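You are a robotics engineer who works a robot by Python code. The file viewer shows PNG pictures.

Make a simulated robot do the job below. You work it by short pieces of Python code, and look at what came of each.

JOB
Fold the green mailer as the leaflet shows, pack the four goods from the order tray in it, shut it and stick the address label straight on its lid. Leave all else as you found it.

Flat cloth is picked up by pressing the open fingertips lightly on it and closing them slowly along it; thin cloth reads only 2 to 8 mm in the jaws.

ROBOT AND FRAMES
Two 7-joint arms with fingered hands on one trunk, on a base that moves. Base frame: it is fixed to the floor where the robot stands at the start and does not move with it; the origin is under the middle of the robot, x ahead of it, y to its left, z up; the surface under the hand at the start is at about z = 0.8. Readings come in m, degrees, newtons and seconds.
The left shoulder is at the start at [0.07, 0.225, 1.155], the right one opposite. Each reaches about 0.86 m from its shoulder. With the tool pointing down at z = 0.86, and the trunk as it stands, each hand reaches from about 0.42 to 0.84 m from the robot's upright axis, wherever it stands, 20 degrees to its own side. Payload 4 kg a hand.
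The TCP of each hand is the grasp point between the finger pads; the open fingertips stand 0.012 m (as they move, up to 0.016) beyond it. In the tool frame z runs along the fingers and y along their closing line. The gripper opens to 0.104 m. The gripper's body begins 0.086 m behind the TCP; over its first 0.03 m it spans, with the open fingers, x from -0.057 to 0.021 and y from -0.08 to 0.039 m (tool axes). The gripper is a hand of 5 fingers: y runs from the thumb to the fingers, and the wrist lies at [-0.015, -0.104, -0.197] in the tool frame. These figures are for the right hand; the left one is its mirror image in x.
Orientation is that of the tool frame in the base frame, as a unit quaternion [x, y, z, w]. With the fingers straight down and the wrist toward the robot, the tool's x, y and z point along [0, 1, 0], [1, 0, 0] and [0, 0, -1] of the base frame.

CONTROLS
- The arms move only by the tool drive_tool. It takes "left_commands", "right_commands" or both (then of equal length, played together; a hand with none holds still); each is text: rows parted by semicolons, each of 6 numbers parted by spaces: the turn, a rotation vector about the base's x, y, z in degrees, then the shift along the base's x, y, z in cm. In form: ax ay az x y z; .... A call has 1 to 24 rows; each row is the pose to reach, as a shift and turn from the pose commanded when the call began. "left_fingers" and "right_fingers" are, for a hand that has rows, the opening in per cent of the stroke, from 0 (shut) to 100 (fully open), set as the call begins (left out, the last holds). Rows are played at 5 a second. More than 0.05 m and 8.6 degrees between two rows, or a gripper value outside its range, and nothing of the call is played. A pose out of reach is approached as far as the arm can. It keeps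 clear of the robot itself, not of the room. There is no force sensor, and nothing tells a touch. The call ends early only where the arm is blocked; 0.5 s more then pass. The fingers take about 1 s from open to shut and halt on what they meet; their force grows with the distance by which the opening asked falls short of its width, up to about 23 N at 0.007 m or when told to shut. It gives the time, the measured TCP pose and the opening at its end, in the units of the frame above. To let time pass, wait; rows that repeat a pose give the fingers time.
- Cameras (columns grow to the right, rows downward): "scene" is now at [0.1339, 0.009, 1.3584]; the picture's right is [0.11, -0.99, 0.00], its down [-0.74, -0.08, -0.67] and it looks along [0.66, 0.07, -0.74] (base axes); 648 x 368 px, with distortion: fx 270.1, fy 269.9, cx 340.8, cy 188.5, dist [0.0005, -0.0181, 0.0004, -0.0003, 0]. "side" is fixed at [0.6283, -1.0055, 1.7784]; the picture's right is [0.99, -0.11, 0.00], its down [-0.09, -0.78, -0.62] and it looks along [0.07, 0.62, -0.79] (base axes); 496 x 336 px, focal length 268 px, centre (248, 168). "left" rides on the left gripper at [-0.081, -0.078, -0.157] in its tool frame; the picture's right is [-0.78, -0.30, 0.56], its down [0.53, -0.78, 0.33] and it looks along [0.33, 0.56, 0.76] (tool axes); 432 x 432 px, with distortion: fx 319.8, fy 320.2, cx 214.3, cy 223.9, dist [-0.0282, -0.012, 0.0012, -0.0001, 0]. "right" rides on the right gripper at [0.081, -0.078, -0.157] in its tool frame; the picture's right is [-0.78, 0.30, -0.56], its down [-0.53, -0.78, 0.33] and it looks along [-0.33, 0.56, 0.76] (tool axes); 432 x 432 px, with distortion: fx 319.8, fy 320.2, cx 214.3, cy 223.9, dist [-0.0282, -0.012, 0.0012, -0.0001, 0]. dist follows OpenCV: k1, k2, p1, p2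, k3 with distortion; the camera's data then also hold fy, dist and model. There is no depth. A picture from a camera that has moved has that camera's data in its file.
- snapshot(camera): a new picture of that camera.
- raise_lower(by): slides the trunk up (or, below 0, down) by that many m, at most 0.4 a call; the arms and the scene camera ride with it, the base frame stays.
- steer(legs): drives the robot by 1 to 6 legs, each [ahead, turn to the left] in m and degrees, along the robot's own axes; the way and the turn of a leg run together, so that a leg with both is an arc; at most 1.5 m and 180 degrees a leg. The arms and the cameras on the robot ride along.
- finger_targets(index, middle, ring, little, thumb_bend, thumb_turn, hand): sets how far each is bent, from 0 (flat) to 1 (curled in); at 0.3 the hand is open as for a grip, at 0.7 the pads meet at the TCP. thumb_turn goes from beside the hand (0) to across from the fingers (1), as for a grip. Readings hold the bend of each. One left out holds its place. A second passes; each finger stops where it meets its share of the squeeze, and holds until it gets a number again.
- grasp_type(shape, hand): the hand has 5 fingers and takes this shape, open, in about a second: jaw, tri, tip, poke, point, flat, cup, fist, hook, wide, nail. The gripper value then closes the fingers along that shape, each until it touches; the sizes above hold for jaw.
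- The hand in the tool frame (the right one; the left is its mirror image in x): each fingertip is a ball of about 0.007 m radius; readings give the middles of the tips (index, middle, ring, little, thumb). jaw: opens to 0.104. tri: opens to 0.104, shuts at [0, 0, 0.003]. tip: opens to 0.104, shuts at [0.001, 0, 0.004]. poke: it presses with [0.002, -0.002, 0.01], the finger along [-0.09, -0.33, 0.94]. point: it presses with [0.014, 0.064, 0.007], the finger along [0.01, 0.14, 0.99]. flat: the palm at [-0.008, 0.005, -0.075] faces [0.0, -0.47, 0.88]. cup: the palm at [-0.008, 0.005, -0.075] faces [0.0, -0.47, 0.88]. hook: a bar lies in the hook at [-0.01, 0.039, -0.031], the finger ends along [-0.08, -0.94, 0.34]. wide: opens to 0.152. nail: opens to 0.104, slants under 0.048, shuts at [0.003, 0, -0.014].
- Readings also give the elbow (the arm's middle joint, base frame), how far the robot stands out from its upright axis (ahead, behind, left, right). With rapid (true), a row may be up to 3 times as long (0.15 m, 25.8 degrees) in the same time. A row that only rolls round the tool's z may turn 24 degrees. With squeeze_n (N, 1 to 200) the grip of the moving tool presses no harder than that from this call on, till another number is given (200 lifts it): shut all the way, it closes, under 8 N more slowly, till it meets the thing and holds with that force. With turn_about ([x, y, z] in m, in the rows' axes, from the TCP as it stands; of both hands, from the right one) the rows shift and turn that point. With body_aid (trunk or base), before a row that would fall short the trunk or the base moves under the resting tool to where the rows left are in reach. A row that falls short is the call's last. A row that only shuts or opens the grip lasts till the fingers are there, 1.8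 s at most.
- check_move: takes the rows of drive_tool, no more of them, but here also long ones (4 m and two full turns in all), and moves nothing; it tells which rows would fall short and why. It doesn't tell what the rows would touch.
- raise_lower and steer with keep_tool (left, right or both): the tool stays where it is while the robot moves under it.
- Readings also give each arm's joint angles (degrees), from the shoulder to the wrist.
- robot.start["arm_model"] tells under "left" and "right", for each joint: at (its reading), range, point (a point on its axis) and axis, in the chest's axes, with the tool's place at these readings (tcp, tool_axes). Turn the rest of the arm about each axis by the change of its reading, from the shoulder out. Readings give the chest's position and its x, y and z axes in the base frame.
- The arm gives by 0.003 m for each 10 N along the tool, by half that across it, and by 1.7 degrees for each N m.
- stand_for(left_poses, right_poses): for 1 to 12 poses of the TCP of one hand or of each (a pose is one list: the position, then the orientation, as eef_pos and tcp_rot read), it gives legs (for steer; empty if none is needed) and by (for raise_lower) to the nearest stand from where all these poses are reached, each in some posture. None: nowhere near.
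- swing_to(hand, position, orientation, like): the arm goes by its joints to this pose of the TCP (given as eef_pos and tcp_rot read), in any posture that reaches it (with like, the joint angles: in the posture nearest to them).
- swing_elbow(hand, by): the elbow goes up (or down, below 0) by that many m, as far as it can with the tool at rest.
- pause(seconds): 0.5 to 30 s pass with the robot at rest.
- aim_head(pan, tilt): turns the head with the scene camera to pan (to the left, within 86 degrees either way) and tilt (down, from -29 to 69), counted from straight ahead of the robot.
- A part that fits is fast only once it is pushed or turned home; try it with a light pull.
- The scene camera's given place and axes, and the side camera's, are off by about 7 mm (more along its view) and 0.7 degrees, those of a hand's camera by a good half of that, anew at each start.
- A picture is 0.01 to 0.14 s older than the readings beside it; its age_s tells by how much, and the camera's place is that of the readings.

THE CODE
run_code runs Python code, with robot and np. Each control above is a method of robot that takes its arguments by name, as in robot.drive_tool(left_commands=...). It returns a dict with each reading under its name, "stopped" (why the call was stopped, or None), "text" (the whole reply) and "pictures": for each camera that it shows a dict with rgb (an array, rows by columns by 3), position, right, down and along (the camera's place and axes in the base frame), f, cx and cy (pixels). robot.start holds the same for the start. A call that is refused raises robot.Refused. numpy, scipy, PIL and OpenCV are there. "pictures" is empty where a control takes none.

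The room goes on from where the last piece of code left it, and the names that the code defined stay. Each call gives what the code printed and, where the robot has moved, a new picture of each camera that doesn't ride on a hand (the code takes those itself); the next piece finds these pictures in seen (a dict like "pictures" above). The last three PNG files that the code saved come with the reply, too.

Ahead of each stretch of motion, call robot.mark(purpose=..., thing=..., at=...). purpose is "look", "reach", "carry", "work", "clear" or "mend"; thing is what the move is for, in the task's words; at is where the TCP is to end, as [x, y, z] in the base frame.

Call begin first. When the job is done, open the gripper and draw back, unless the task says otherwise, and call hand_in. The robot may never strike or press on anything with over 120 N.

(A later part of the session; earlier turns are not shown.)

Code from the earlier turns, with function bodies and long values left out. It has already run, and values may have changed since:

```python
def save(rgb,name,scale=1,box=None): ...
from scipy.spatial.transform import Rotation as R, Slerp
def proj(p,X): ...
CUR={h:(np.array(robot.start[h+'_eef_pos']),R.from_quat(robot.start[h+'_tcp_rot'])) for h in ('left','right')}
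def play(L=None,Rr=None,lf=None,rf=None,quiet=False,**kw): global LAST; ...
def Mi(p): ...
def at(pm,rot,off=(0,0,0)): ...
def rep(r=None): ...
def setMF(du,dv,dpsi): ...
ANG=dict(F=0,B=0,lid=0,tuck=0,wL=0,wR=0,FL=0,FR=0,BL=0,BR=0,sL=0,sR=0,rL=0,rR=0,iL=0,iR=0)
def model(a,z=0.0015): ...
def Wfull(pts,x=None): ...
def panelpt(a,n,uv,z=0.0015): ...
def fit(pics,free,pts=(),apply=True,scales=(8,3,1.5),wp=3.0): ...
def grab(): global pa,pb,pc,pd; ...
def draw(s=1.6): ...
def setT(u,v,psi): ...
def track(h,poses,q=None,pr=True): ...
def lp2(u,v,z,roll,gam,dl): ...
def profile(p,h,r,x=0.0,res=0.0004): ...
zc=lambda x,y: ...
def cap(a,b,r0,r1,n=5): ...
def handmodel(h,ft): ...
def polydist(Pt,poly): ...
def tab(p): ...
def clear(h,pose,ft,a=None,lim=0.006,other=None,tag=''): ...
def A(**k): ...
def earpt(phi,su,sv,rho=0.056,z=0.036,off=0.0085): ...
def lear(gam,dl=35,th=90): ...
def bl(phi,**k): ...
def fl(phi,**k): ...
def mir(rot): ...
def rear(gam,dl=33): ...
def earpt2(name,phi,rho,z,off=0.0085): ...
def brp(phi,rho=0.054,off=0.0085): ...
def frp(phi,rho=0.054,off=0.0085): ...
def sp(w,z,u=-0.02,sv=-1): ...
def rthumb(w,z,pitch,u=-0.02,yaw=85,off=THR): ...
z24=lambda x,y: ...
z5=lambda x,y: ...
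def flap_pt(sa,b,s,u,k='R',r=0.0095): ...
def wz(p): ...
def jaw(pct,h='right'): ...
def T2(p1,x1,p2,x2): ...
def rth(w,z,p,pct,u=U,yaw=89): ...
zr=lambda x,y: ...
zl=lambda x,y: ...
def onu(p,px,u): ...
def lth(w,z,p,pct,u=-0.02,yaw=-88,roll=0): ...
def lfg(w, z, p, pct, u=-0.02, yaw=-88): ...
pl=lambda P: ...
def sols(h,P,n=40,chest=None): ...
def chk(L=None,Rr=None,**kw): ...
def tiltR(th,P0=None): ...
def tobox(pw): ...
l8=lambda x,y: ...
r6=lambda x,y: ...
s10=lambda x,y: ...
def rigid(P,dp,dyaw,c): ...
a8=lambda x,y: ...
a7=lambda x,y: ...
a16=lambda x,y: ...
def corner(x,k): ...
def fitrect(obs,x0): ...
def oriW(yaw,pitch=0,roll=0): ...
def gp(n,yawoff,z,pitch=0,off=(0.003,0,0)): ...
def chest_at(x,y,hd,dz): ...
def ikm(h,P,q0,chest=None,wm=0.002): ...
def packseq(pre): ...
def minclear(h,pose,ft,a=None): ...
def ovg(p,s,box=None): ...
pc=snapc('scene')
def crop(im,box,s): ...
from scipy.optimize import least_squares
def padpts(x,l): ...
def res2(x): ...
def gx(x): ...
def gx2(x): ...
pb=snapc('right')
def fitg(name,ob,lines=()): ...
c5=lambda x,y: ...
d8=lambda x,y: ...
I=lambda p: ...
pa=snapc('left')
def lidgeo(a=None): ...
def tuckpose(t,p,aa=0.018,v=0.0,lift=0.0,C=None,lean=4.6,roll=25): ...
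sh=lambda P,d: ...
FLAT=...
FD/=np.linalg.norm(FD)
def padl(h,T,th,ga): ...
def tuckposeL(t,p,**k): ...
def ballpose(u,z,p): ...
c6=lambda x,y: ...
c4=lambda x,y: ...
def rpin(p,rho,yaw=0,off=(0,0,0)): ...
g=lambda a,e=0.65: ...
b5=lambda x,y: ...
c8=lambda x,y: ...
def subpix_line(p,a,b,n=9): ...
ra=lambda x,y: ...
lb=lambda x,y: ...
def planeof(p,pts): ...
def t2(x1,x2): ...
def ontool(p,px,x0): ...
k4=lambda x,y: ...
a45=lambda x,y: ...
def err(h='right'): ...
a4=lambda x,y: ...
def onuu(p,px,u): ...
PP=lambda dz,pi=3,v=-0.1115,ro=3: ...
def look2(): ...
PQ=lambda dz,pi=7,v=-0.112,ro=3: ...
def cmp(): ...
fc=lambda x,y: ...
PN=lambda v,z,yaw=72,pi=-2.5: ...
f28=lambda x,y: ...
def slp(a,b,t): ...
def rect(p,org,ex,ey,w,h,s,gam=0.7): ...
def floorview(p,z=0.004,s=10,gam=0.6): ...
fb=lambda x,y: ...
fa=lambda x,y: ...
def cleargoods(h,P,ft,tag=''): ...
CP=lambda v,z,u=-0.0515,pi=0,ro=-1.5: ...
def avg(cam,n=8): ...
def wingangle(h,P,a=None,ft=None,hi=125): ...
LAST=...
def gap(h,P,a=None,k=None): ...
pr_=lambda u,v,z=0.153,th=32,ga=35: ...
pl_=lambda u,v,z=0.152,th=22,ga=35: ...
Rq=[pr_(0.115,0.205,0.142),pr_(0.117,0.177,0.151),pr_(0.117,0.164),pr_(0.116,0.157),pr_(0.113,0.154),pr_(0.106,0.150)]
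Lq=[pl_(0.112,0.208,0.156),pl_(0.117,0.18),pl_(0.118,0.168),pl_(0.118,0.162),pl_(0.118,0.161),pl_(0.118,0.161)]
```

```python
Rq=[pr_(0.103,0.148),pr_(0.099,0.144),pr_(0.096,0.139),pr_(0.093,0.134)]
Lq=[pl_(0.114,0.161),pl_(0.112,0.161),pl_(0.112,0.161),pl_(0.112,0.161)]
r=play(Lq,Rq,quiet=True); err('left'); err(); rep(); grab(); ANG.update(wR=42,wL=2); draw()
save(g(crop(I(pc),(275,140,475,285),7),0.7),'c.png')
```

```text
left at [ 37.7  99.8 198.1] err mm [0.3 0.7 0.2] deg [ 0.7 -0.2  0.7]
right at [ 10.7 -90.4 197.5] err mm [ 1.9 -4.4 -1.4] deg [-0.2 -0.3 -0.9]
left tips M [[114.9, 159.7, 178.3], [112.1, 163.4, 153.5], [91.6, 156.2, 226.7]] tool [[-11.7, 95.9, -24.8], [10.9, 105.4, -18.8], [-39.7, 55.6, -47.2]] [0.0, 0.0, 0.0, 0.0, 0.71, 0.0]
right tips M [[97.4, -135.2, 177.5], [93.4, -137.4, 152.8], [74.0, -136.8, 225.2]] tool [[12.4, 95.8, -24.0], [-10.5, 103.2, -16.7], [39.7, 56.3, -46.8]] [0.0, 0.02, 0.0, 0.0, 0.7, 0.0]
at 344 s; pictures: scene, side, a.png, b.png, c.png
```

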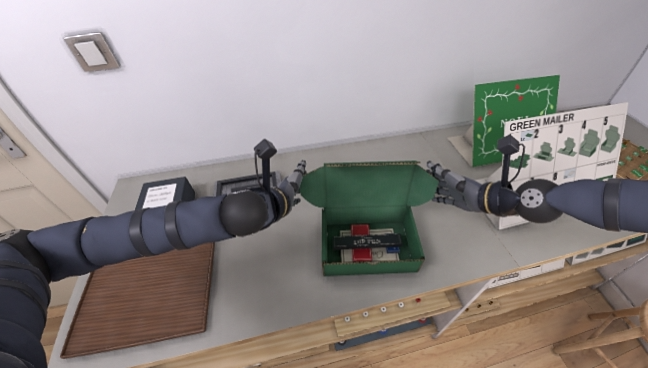

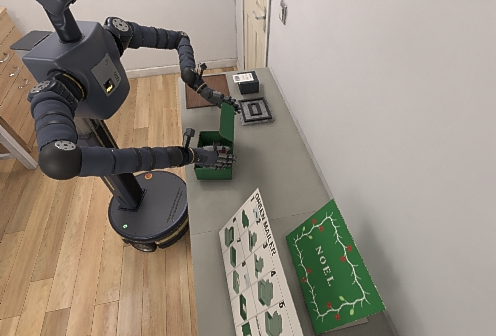

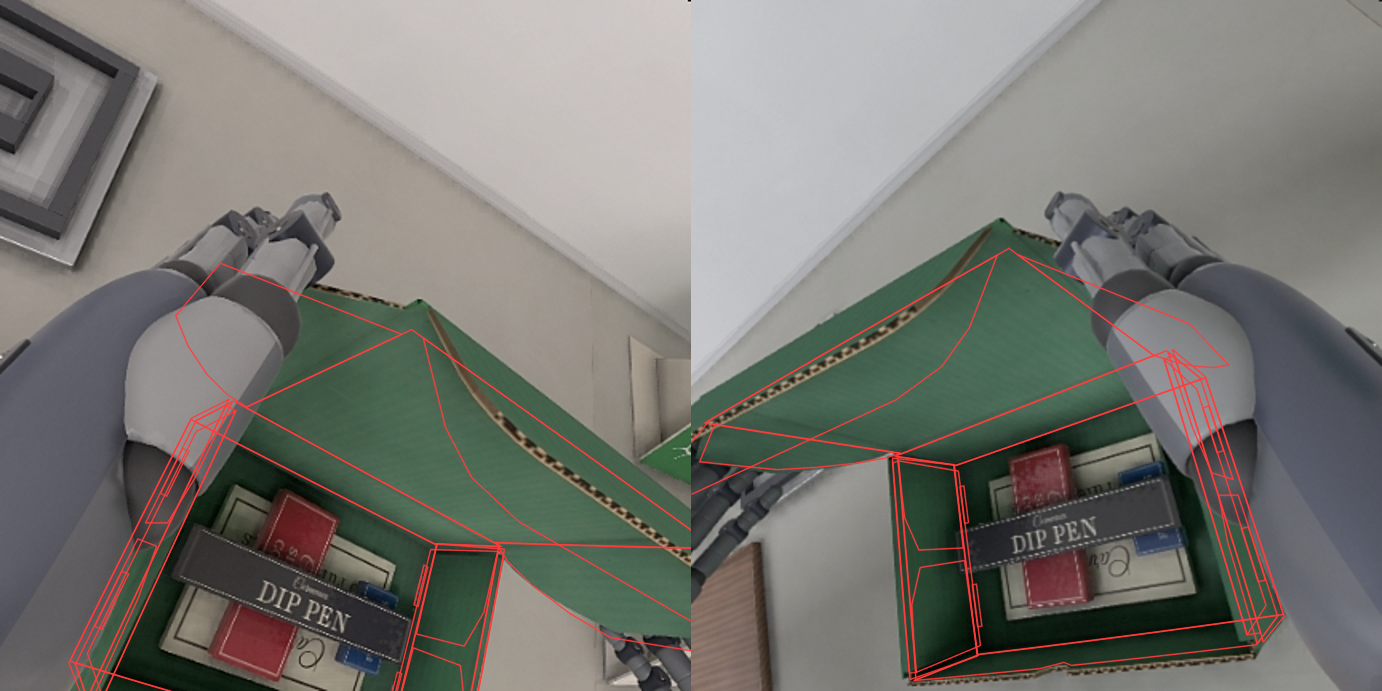

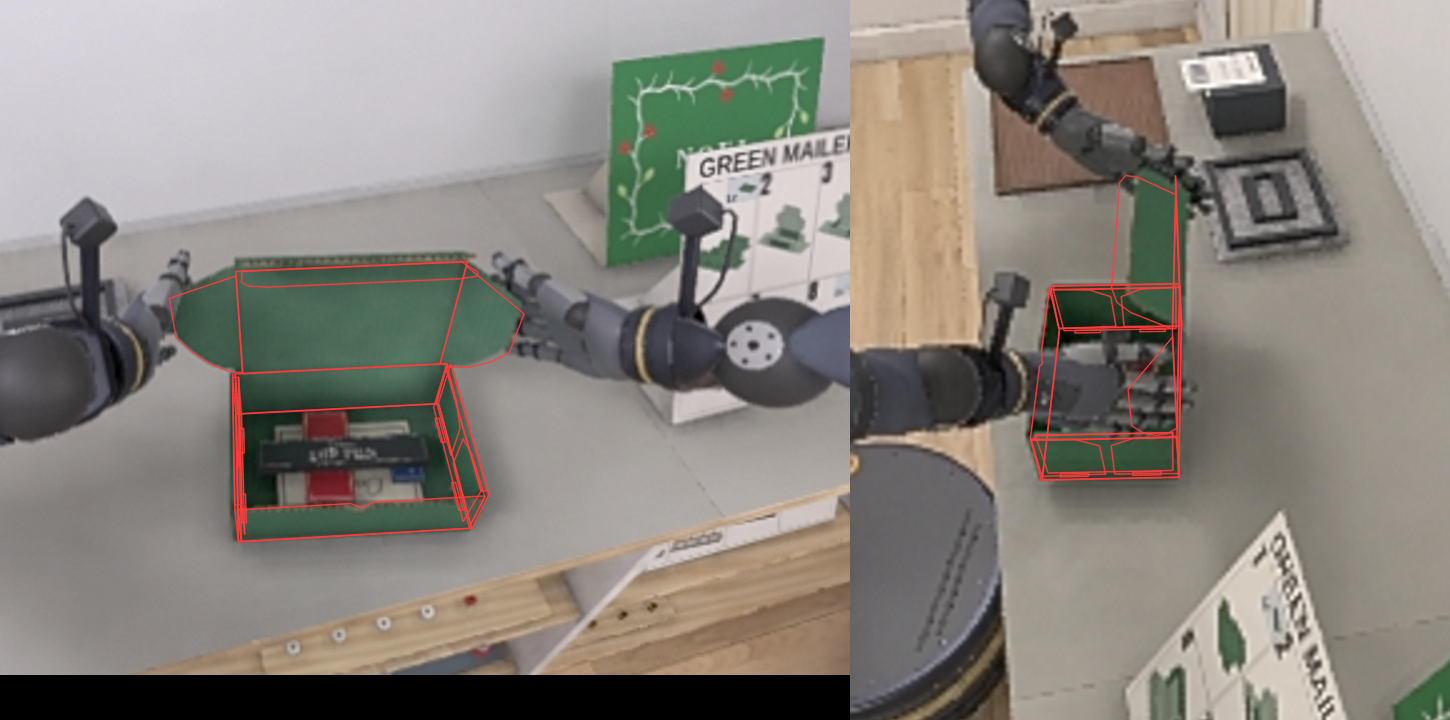

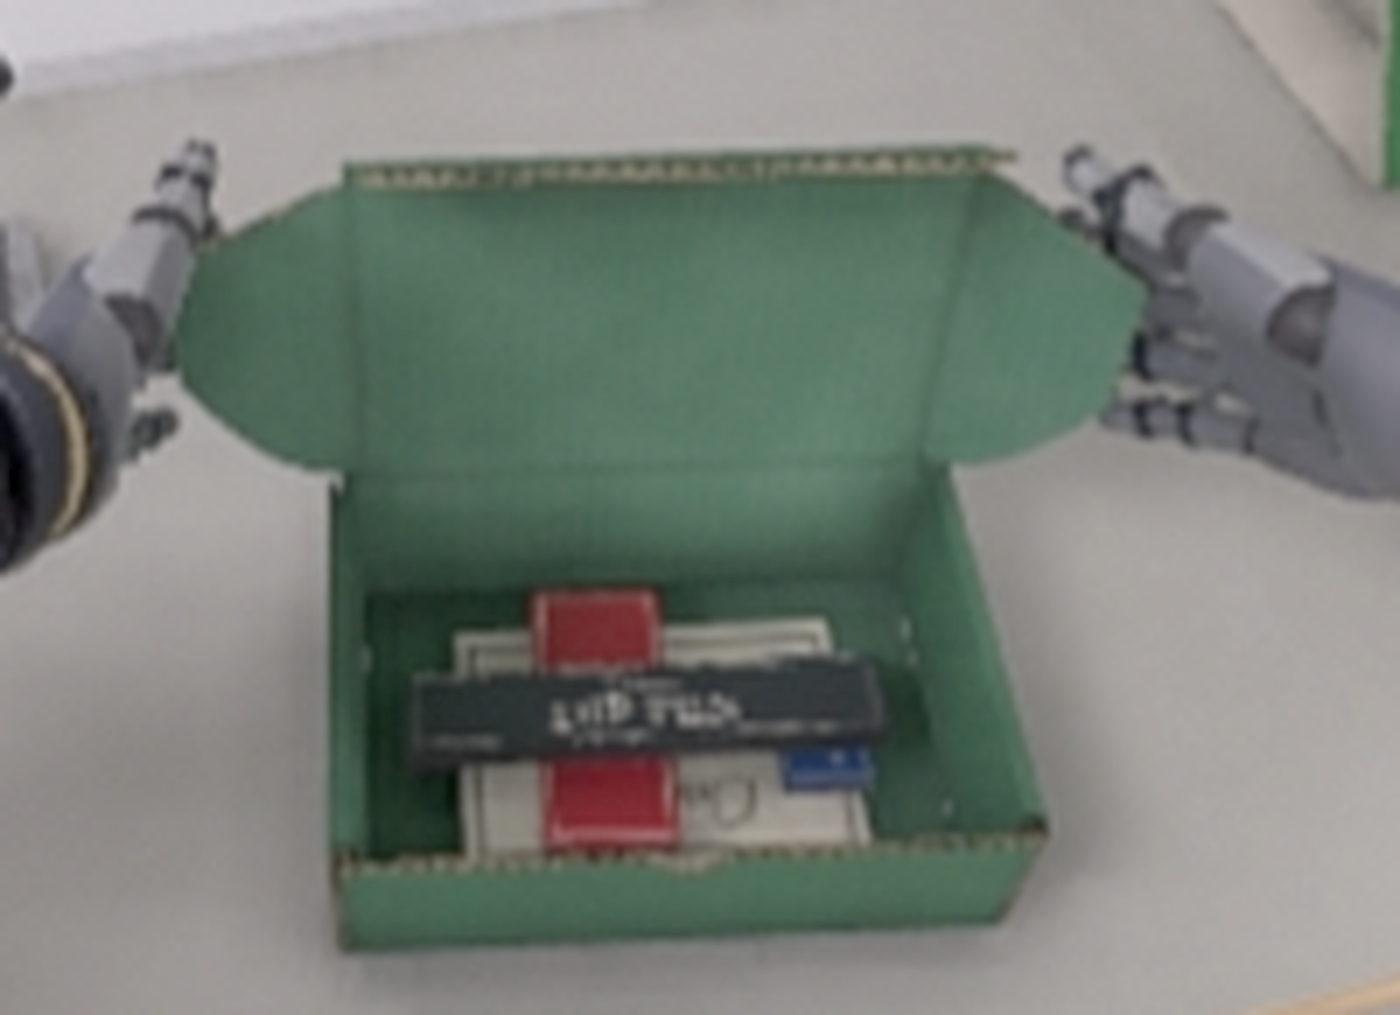

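```python
c7=lambda x,y:(275+x/7-0.5,140+y/7-0.5); a16=lambda x,y:(x/1.6-0.5+0.3,y/1.6-0.5+0.3); b16=lambda x,y:((x-691)/1.6-0.2,y/1.6-0.2)
ANG.update(lid=-4,B=87,wR=47,wL=15,tuck=58)
pts=[(pc,'wR',(.271,-.1715),c7(1147,287)),(pc,'wR',(.2155,-.1715),c7(1120,385)),(pa,'lid',(.2995,.1075),a16(418,302)),(pb,'lid',(.2995,-.1075),b16(1001,220)),(pc,'wL',(.2155,.1715),c7(178,372))]
d=fit([pa,pb,pc,pd],['lid','B','wR','wL','tuck','v','psi'],pts,scales=(5,3,1.5)); draw()
def act(h): return (np.array(LAST[h+'_eef_pos']),R.from_quat(LAST[h+'_tcp_rot']))
print(gap('right',act('right')),gap('left',act('left'))); print(np.round(model(ANG)['wR']*1000)[[0,4,5,6]].tolist(),np.round(model(ANG)['wL']*1000)[[0,4,5,6]].tolist())
```

```text
{'lid': -10.2, 'B': 92.0, 'wR': 40.6, 'wL': -1.4, 'tuck': 60.1, 'v': -0.0, 'psi': 0.6}
  resid wR (0.2155, -0.1715) [-1.4  2.9]
box in table frame [-31.9   2.5] -9.9
{np.str_('lit'): np.float64(-0.6), np.str_('litT'): np.float64(-3.8)} {np.str_('idx'): np.float64(-4.2), np.str_('mid'): np.float64(-4.4), np.str_('ring'): np.float64(-7.2)}
[[75.0, -107.0, 76.0], [43.0, -156.0, 145.0], [51.0, -156.0, 200.0], [95.0, -107.0, 217.0]] [[75.0, 107.0, 76.0], [85.0, 171.0, 139.0], [93.0, 171.0, 194.0], [95.0, 107.0, 217.0]]
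at 344 s; pictures: a.png, b.png
```

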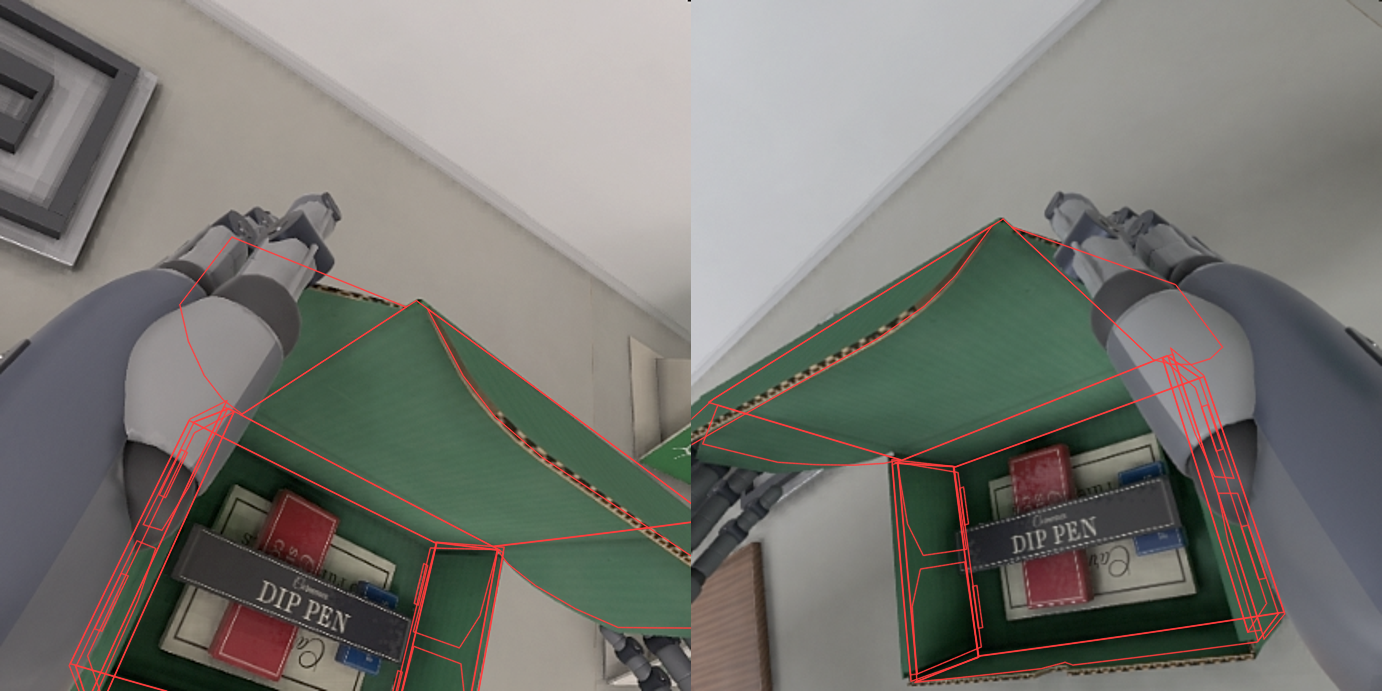

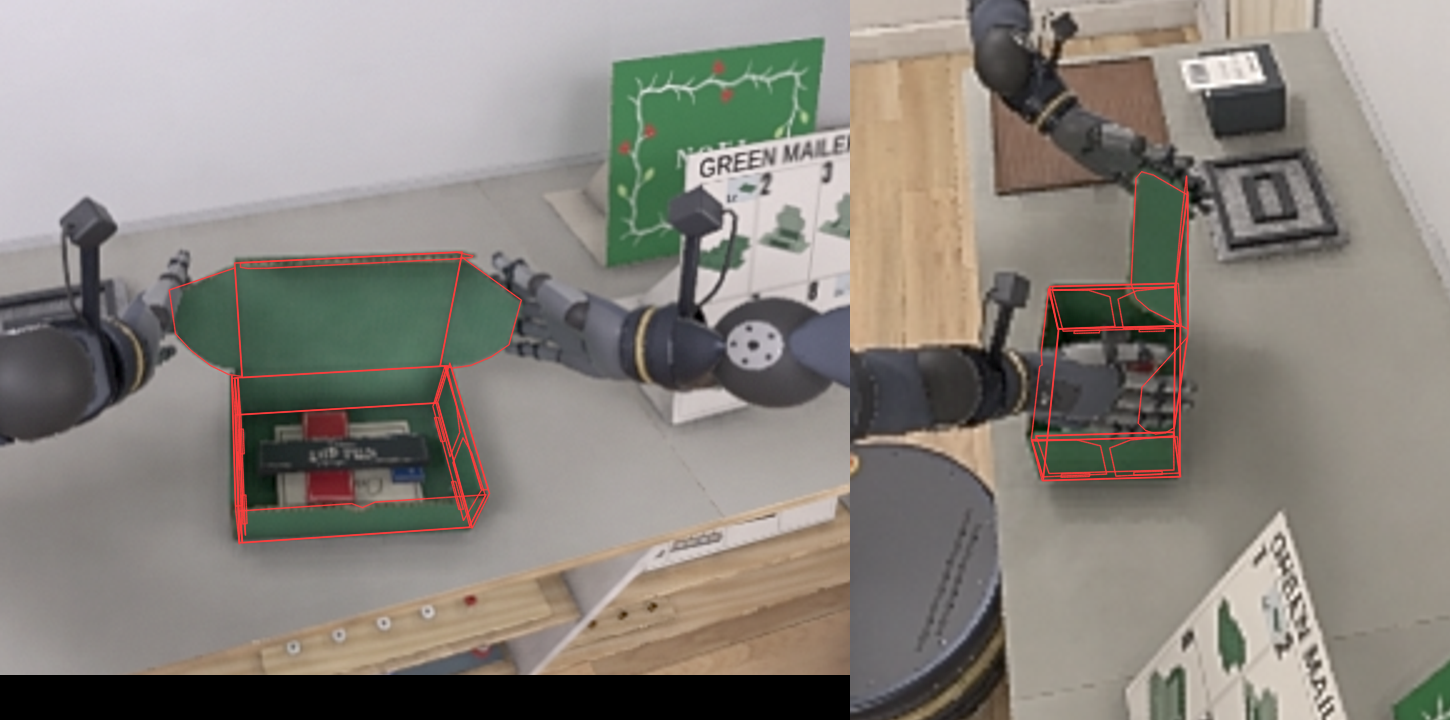

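```python
def linefit(free,items,pts=()):
    # items: (pic,panel,uv0,uv1,[pixels on that edge])
    x0=np.array([ANG[k] if k in ANG else 0. for k in free],float)
    def f(x):
        d=dict(zip(free,x)); a=dict(ANG); a.update({k:v for k,v in d.items() if k in ANG}); out=[]
        for p,n,u0,u1,pxs in items:
            s=proj(p,Wfull(np.linspace(panelpt(a,n,u0),panelpt(a,n,u1),2),d)); t=(s[1]-s[0])/np.linalg.norm(s[1]-s[0])
            out+= [t[0]*(q[1]-s[0][1])-t[1]*(q[0]-s[0][0]) for q in pxs]
        for p,n,uv,px in pts: out+=list(proj(p,Wfull(panelpt(a,n,uv[:2],uv[2] if len(uv)>2 else 0.0015),d))[0]-px)
        return np.r_[out,(x-x0)*0.01]
    r_=least_squares(f,x0); d=dict(zip(free,r_.x)); print({k:round(float(v),1) for k,v in d.items()},np.round(r_.fun[:-len(free)],1))
    ANG.update({k:v for k,v in d.items() if k in ANG}); setMF(d.get('u',0)/1000,d.get('v',0)/1000,d.get('psi',0)); return d
setT(-31.9,3.5,-10.4); ANG.update(B=87.3,lid=-5)
WT=lambda s:((.294,s*.1075),(.271,s*.1715))
linefit(['lid','wL','wR'],[(pa,'wL',*WT(1),[a16(316,287),a16(360,297),a16(403,305)]),(pb,'wR',*WT(-1),[b16(1016,230),b16(1058,241)]),(pa,'wR',(.192,-.158),(.2155,-.1715),[])],
        [(pc,'wR',(.271,-.1715),c7(1147,287)),(pa,'lid',(.2995,.1075),a16(418,302)),(pb,'lid',(.2995,-.1075),b16(1001,220))])
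draw(); print(gap('right',act('right')),gap('left',act('left'))); print(np.round(model(ANG)['wR']*1000)[[0,4,5,6]].tolist(),np.round(model(ANG)['wL']*1000)[[0,4,5,6]].tolist())
```

```text
{'lid': -2.9, 'wL': 14.0, 'wR': 35.8} [ 0.3 -0.5 -0.2 -0.5 -0.7  0.3 -1.4 -0.5 -1.6  0.8  1.2]
{np.str_('mid'): np.float64(0.4), np.str_('ring'): np.float64(1.8), np.str_('lit'): np.float64(1.5), np.str_('litT'): np.float64(-0.7)} {np.str_('mid'): np.float64(3.1), np.str_('ring'): np.float64(1.1), np.str_('litT'): np.float64(4.5)}
[[81.0, -108.0, 76.0], [50.0, -159.0, 143.0], [55.0, -159.0, 198.0], [94.0, -108.0, 218.0]] [[81.0, 108.0, 76.0], [71.0, 170.0, 141.0], [77.0, 170.0, 196.0], [94.0, 108.0, 218.0]]
at 344 s; pictures: a.png, b.png
```

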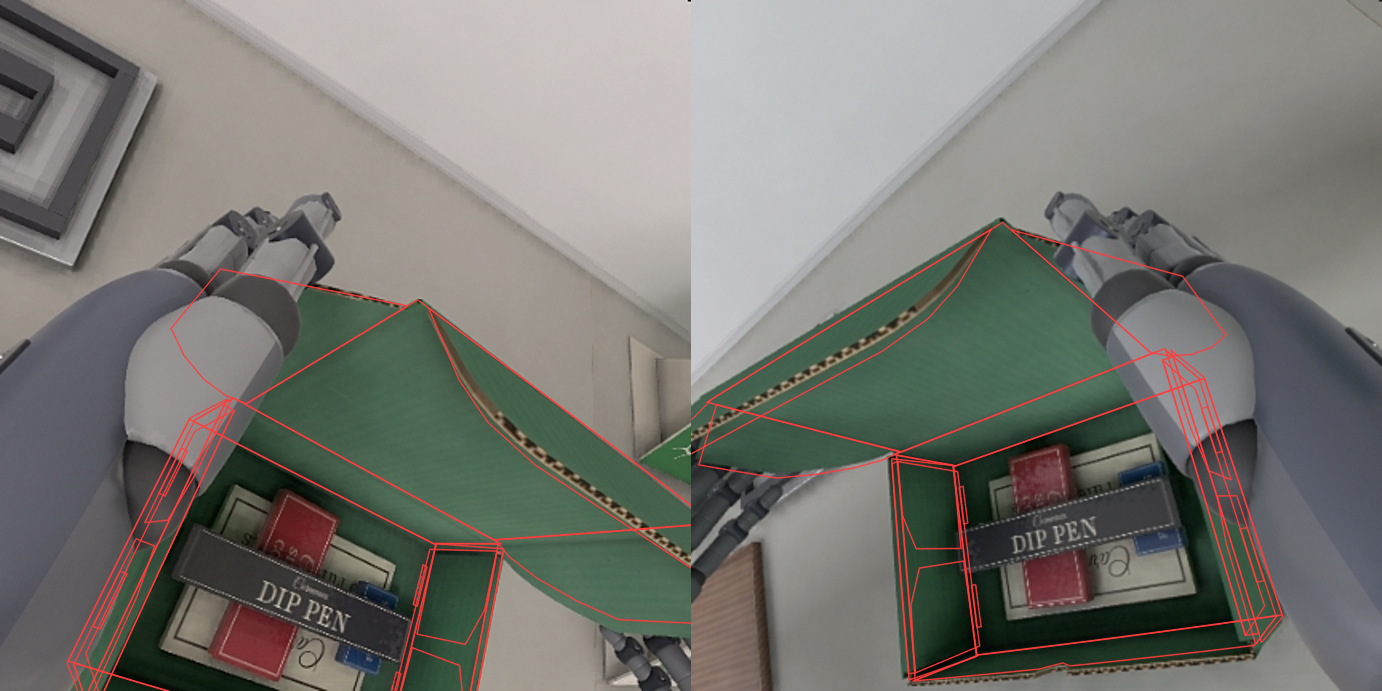

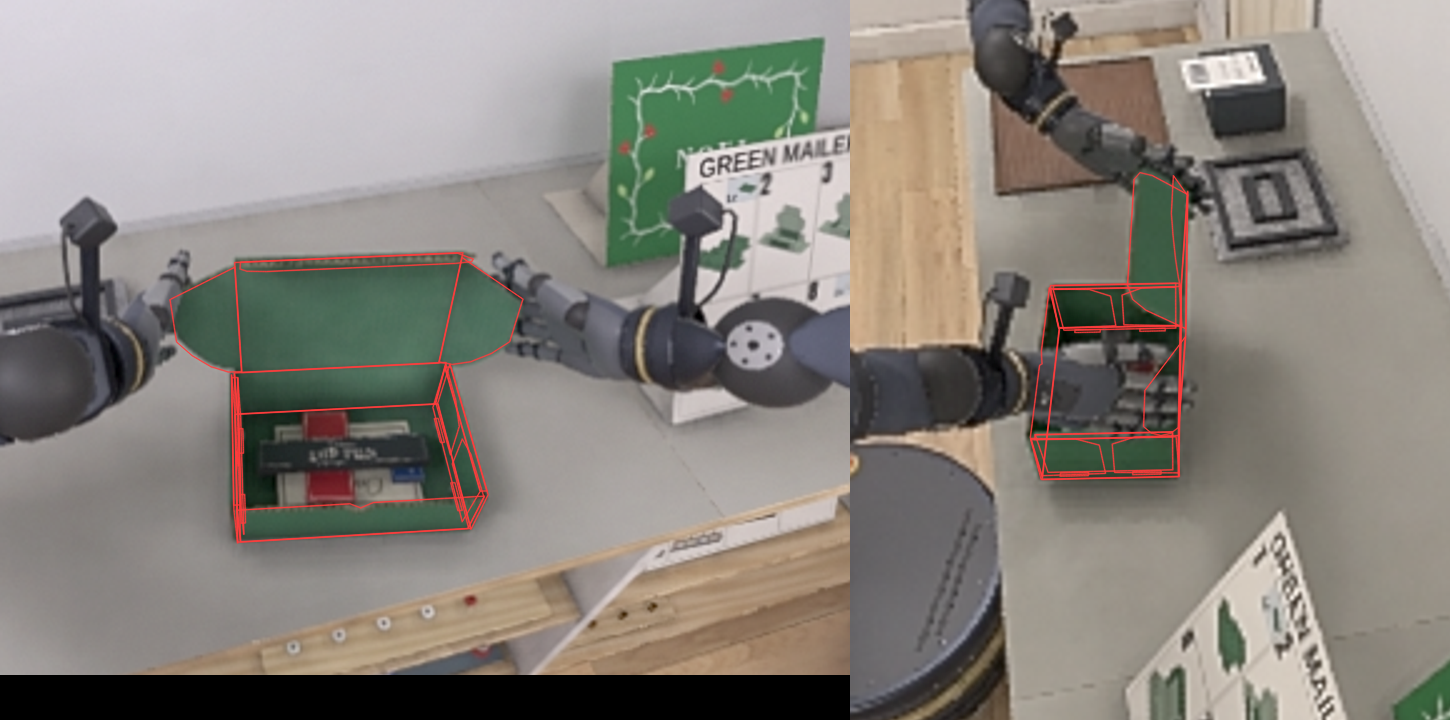

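```python
Lq=[pl_(0.104,0.160),pl_(0.095,0.157),pl_(0.086,0.153),pl_(0.079,0.148)]
Rq=[pr_(0.089,0.134),pr_(0.085,0.134),pr_(0.082,0.134),pr_(0.081,0.134)]
r=play(Lq,Rq,quiet=True); err('left'); err(); rep(); grab(); ANG.update(wR=38,wL=36,lid=2,B=88.5); draw()
save(g(crop(I(pc),(275,140,475,285),7),0.7),'c.png')
```

```text
left at [  5.3  87.4 197.9] err mm [0.9 1.3 0. ] deg [ 0.5 -0.2  0.6]
right at [ -2.4 -88.5 198.6] err mm [ 0.8 -2.5 -0.3] deg [ 0.   0.1 -0.4]
left tips M [[83.8, 149.2, 177.1], [81.2, 150.5, 153.3], [59.2, 143.8, 226.3]] tool [[-11.2, 98.0, -26.0], [10.0, 106.3, -18.4], [-39.7, 55.6, -47.2]] [0.0, 0.0, 0.0, 0.0, 0.71, 0.0]
right tips M [[84.5, -132.5, 177.9], [81.6, -137.9, 153.1], [61.4, -134.6, 225.8]] tool [[12.4, 95.8, -24.0], [-10.9, 105.2, -19.5], [39.7, 56.3, -46.8]] [0.0, 0.0, 0.01, 0.0, 0.7, 0.0]
at 345 s; pictures: scene, side, a.png, b.png, c.png
```

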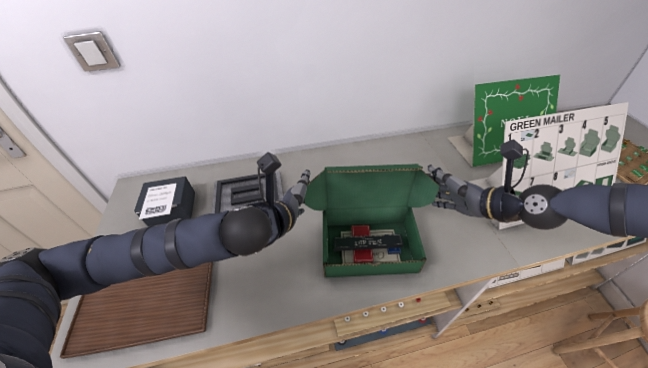

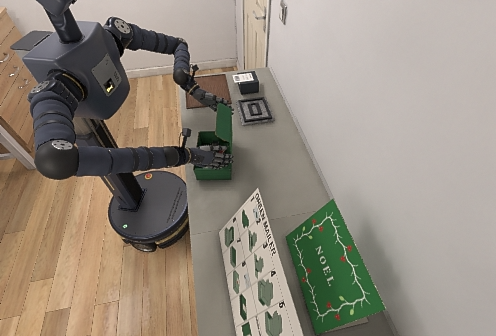

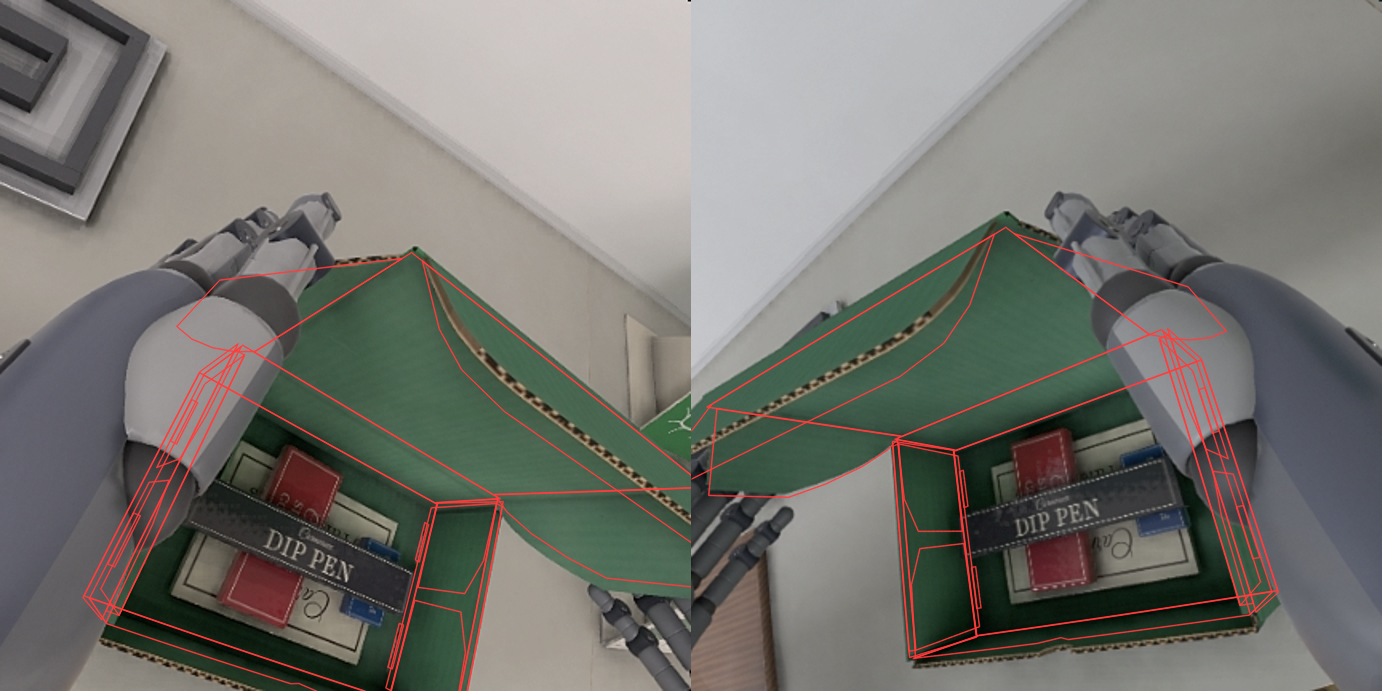

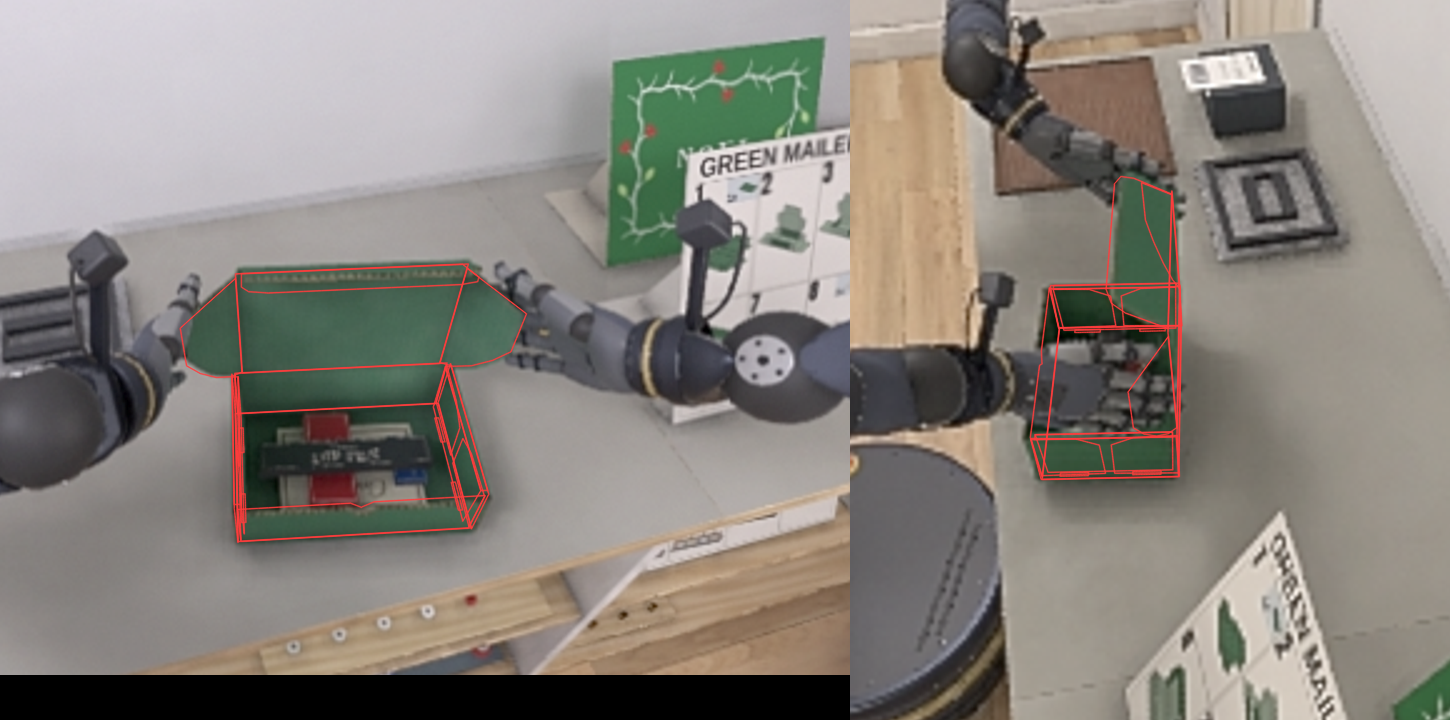

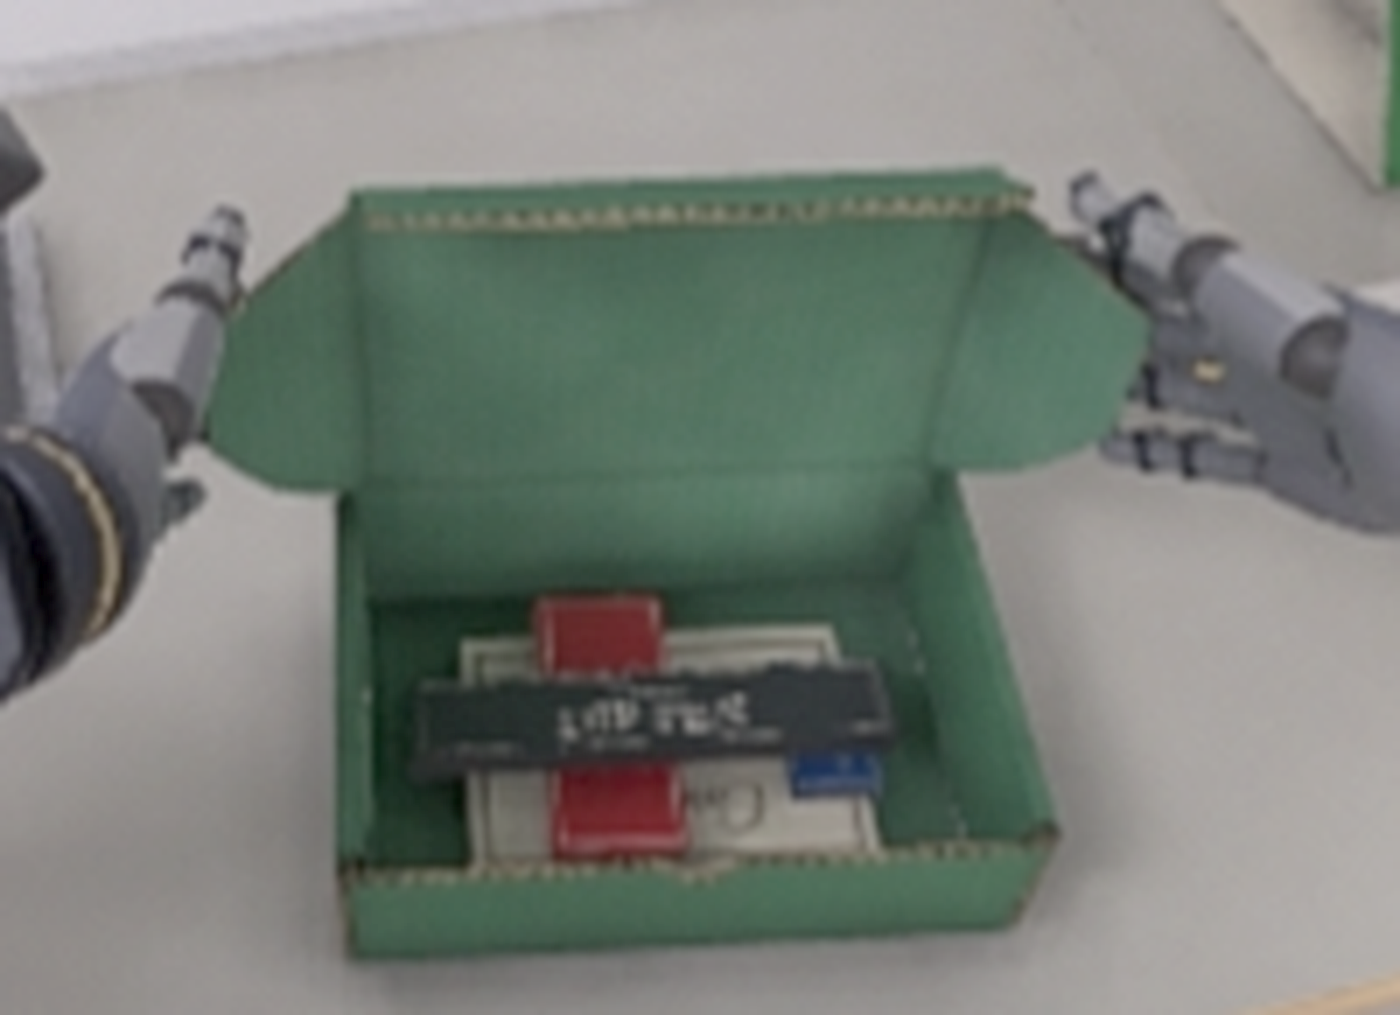

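```python
setMF(-0.004,-0.002,0.3); ANG.update(B=89,lid=0,tuck=57,F=88)
d=fit([pa,pb,pc],['u','v','psi'],scales=(3,1.5))
linefit(['lid','wL','wR'],[(pa,'wL',*WT(1),[a16(337,264),a16(370,260),a16(403,256)]),(pb,'wR',*WT(-1),[b16(1019,223),b16(1058,235)])],
        [(pc,'wR',(.271,-.1715),c7(1150,325)),(pc,'wL',(.2155,.1715),c7(207,437)),(pa,'lid',(.2995,.1075),a16(415,249)),(pb,'lid',(.2995,-.1075),b16(1007,213))])
draw(); print(gap('right',act('right')),gap('left',act('left'))); print(np.round(model(ANG)['wR']*1000)[[0,4,5,6]].tolist(),np.round(model(ANG)['wL']*1000)[[0,4,5,6]].tolist())
def pad2(h,T,th,ga,ro=0):
    s=1 if h=='left' else -1; P=padl(h,T,th,ga); ax=P[1].apply(FD); rot=R.from_rotvec(-s*ax*np.radians(ro))*P[1]
    return at((T[0],s*T[1],T[2]),rot,FLAT[h][1])
for h in ('left','right'):
    print(h,'cmd T',np.round(Mi(CUR[h][0]+CUR[h][1].apply(FLAT[h][1]))*1000,1))
    for th,ro in ((20,0),(30,0),(30,14),(28,16)):
        P=pad2(h,(0.04,0.112,0.168),th,35,ro); print('  ',th,ro,np.round((Mi(P[0]+P[1].apply(FLAT[h]))-Mi(P[0]+P[1].apply(FLAT[h][1])))*1000).astype(int).tolist())
```

```text
{'u': 5.2, 'v': 1.6, 'psi': 0.3}
box in table frame [-30.8   2.9] -9.8
{'lid': 0.3, 'wL': 37.5, 'wR': 37.7} [-0.9 -1.6 -2.2 -2.  -1.5  0.8 -2.7  0.4  4.  -1.8 -1.7 -2.8  2.7]
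{np.str_('mid'): np.float64(-2.1), np.str_('ring'): np.float64(-2.6), np.str_('ringT'): np.float64(1.1)} {np.str_('mid'): np.float64(3.9), np.str_('ring'): np.float64(1.1), np.str_('litT'): np.float64(5.6)}
[[78.0, -108.0, 76.0], [40.0, -158.0, 140.0], [41.0, -158.0, 196.0], [80.0, -108.0, 218.0]] [[78.0, 108.0, 76.0], [40.0, 158.0, 140.0], [41.0, 158.0, 196.0], [80.0, 108.0, 218.0]]
left cmd T [ 79.3 147.6 152. ]
   20 0 [[3, -5, 25], [0, 0, 0], [-19, 5, -13], [-53, 6, -16], [-19, -7, 75]]
   30 0 [[2, -6, 25], [0, 0, 0], [-18, 8, -13], [-51, 15, -16], [-20, -3, 75]]
   30 14 [[5, -1, 25], [0, 0, 0], [-20, 4, -12], [-54, 5, -12], [-13, 7, 76]]
   28 16 [[5, 0, 25], [0, 0, 0], [-21, 2, -11], [-54, 2, -12], [-12, 9, 76]]
right cmd T [  78.5 -134.4  153. ]
   20 0 [[3, 5, 25], [0, 0, 0], [-19, -5, -13], [-53, -6, -16], [-19, 7, 75]]
   30 0 [[2, 6, 25], [0, 0, 0], [-18, -8, -13], [-51, -15, -16], [-20, 3, 75]]
   30 14 [[5, 1, 25], [0, 0, 0], [-20, -4, -12], [-54, -5, -12], [-13, -7, 76]]
   28 16 [[5, 0, 25], [0, 0, 0], [-21, -2, -11], [-54, -2, -12], [-12, -9, 76]]
at 345 s; pictures: a.png, b.png
```

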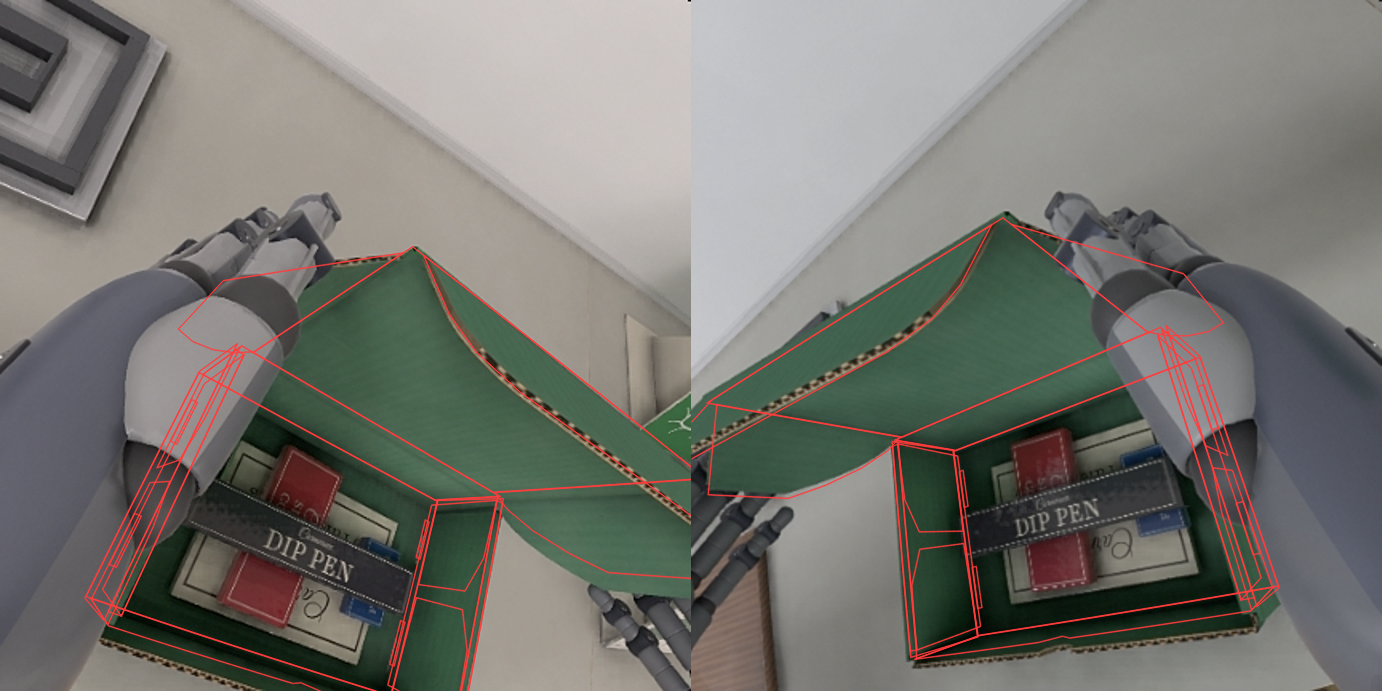

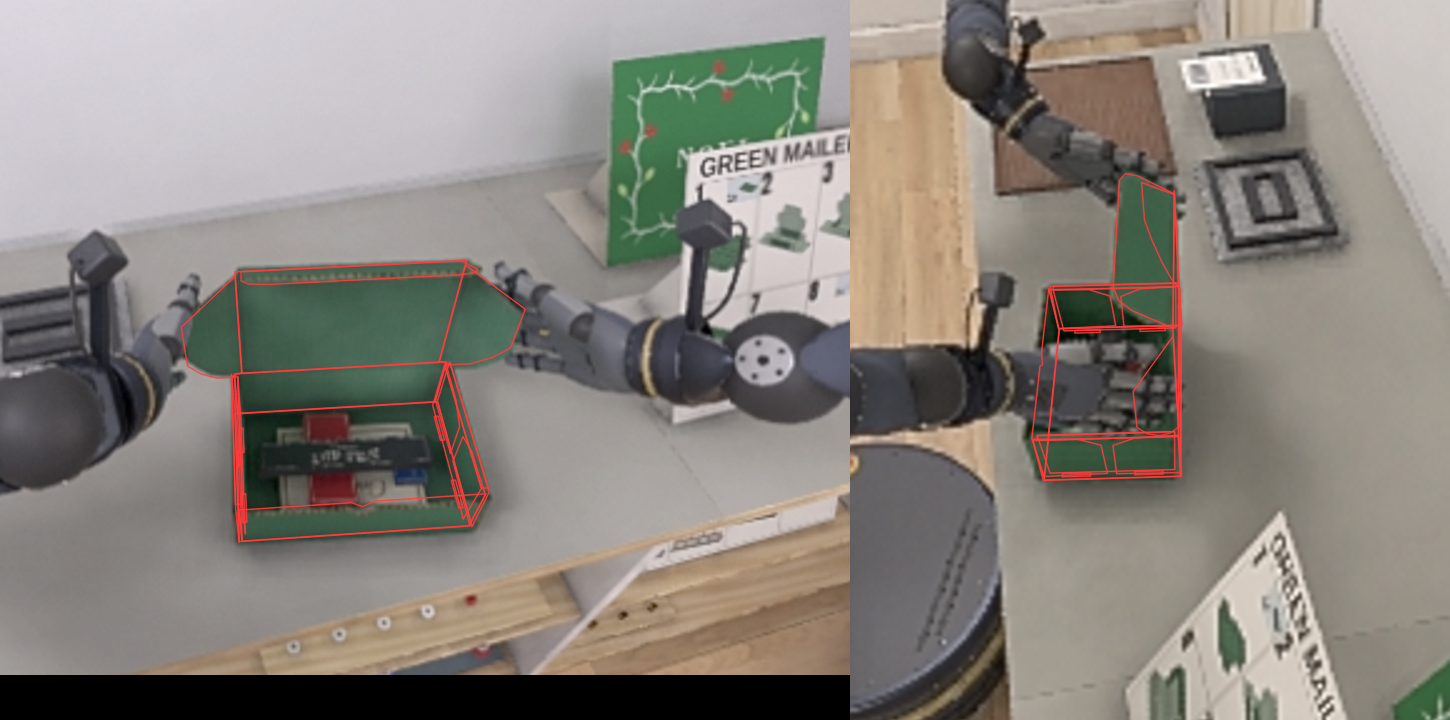

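```python
setT(-34.5,3.2,-10.0); ANG.update(F=86.5,lid=-1)
Tc=lambda h:Mi(CUR[h][0]+CUR[h][1].apply(FLAT[h][1]))
print(np.round(Tc('left')*1000,1),np.round(Tc('right')*1000,1))
Lq=[pl_(0.0765,0.143),pl_(0.070,0.1355),pl_(0.064,0.128),pl_(0.060,0.121),pl_(0.058,0.116)]
Rq=[pr_(0.077,0.131,th=29.5),pr_(0.072,0.1265,th=27),pr_(0.067,0.1215,th=24),pr_(0.063,0.117,th=22),pr_(0.061,0.1145,th=22)]
for a_,b_ in zip(Lq,Rq): print(wingangle('left',a_),wingangle('right',b_))
clear('left',Lq[-1],FLAT['left'],A(wL=140),lim=0.008,other=(Rq[-1],FLAT['right'])); rr=chk(Lq,Rq)
if 'every row' in rr['text']:
    r=play(Lq,Rq,quiet=True); err('left'); err(); rep(); grab(); ANG.update(wR=85,wL=85); draw()
    save(g(crop(I(pc),(275,140,475,285),7),0.7),'c.png')
```

```text
[ 82.5 148.2 152. ] [  82.6 -133.8  153. ]
wL=44 ring s76 d63 wR=61 litT s60 d67
wL=53 ring s75 d62 wR=68 litT s60 d68
wL=68 idxT s101 d22 wR=89 idxT s102 d15
wL=90 idxT s101 d21 wR=105 idxT s102 d17
wL=104 idxT s101 d22 wR=111 idxT s102 d19
 
every row is in reach
left at [-15.5  55.1 198.2] err mm [1.  1.  0.3] deg [0.4 0.1 0.4]
right at [-11.4 -56.1 198.1] err mm [ 2.2 -3.5 -0.8] deg [-0.1  0.1 -0.8]
left tips M [[63.5, 119.5, 178.5], [59.5, 120.1, 152.4], [38.7, 111.4, 226.2]] tool [[-12.2, 98.9, -29.2], [11.4, 106.8, -20.3], [-39.7, 55.6, -47.2]] [0.0, 0.0, 0.0, 0.0, 0.71, 0.0]
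right tips M [[66.6, -117.4, 177.2], [63.1, -120.3, 151.7], [43.2, -112.8, 225.4]] tool [[11.9, 97.3, -25.9], [-11.4, 106.4, -19.3], [39.7, 56.3, -46.8]] [0.0, 0.0, 0.0, 0.0, 0.7, 0.0]
at 347 s; pictures: scene, side, a.png, b.png, c.png
```

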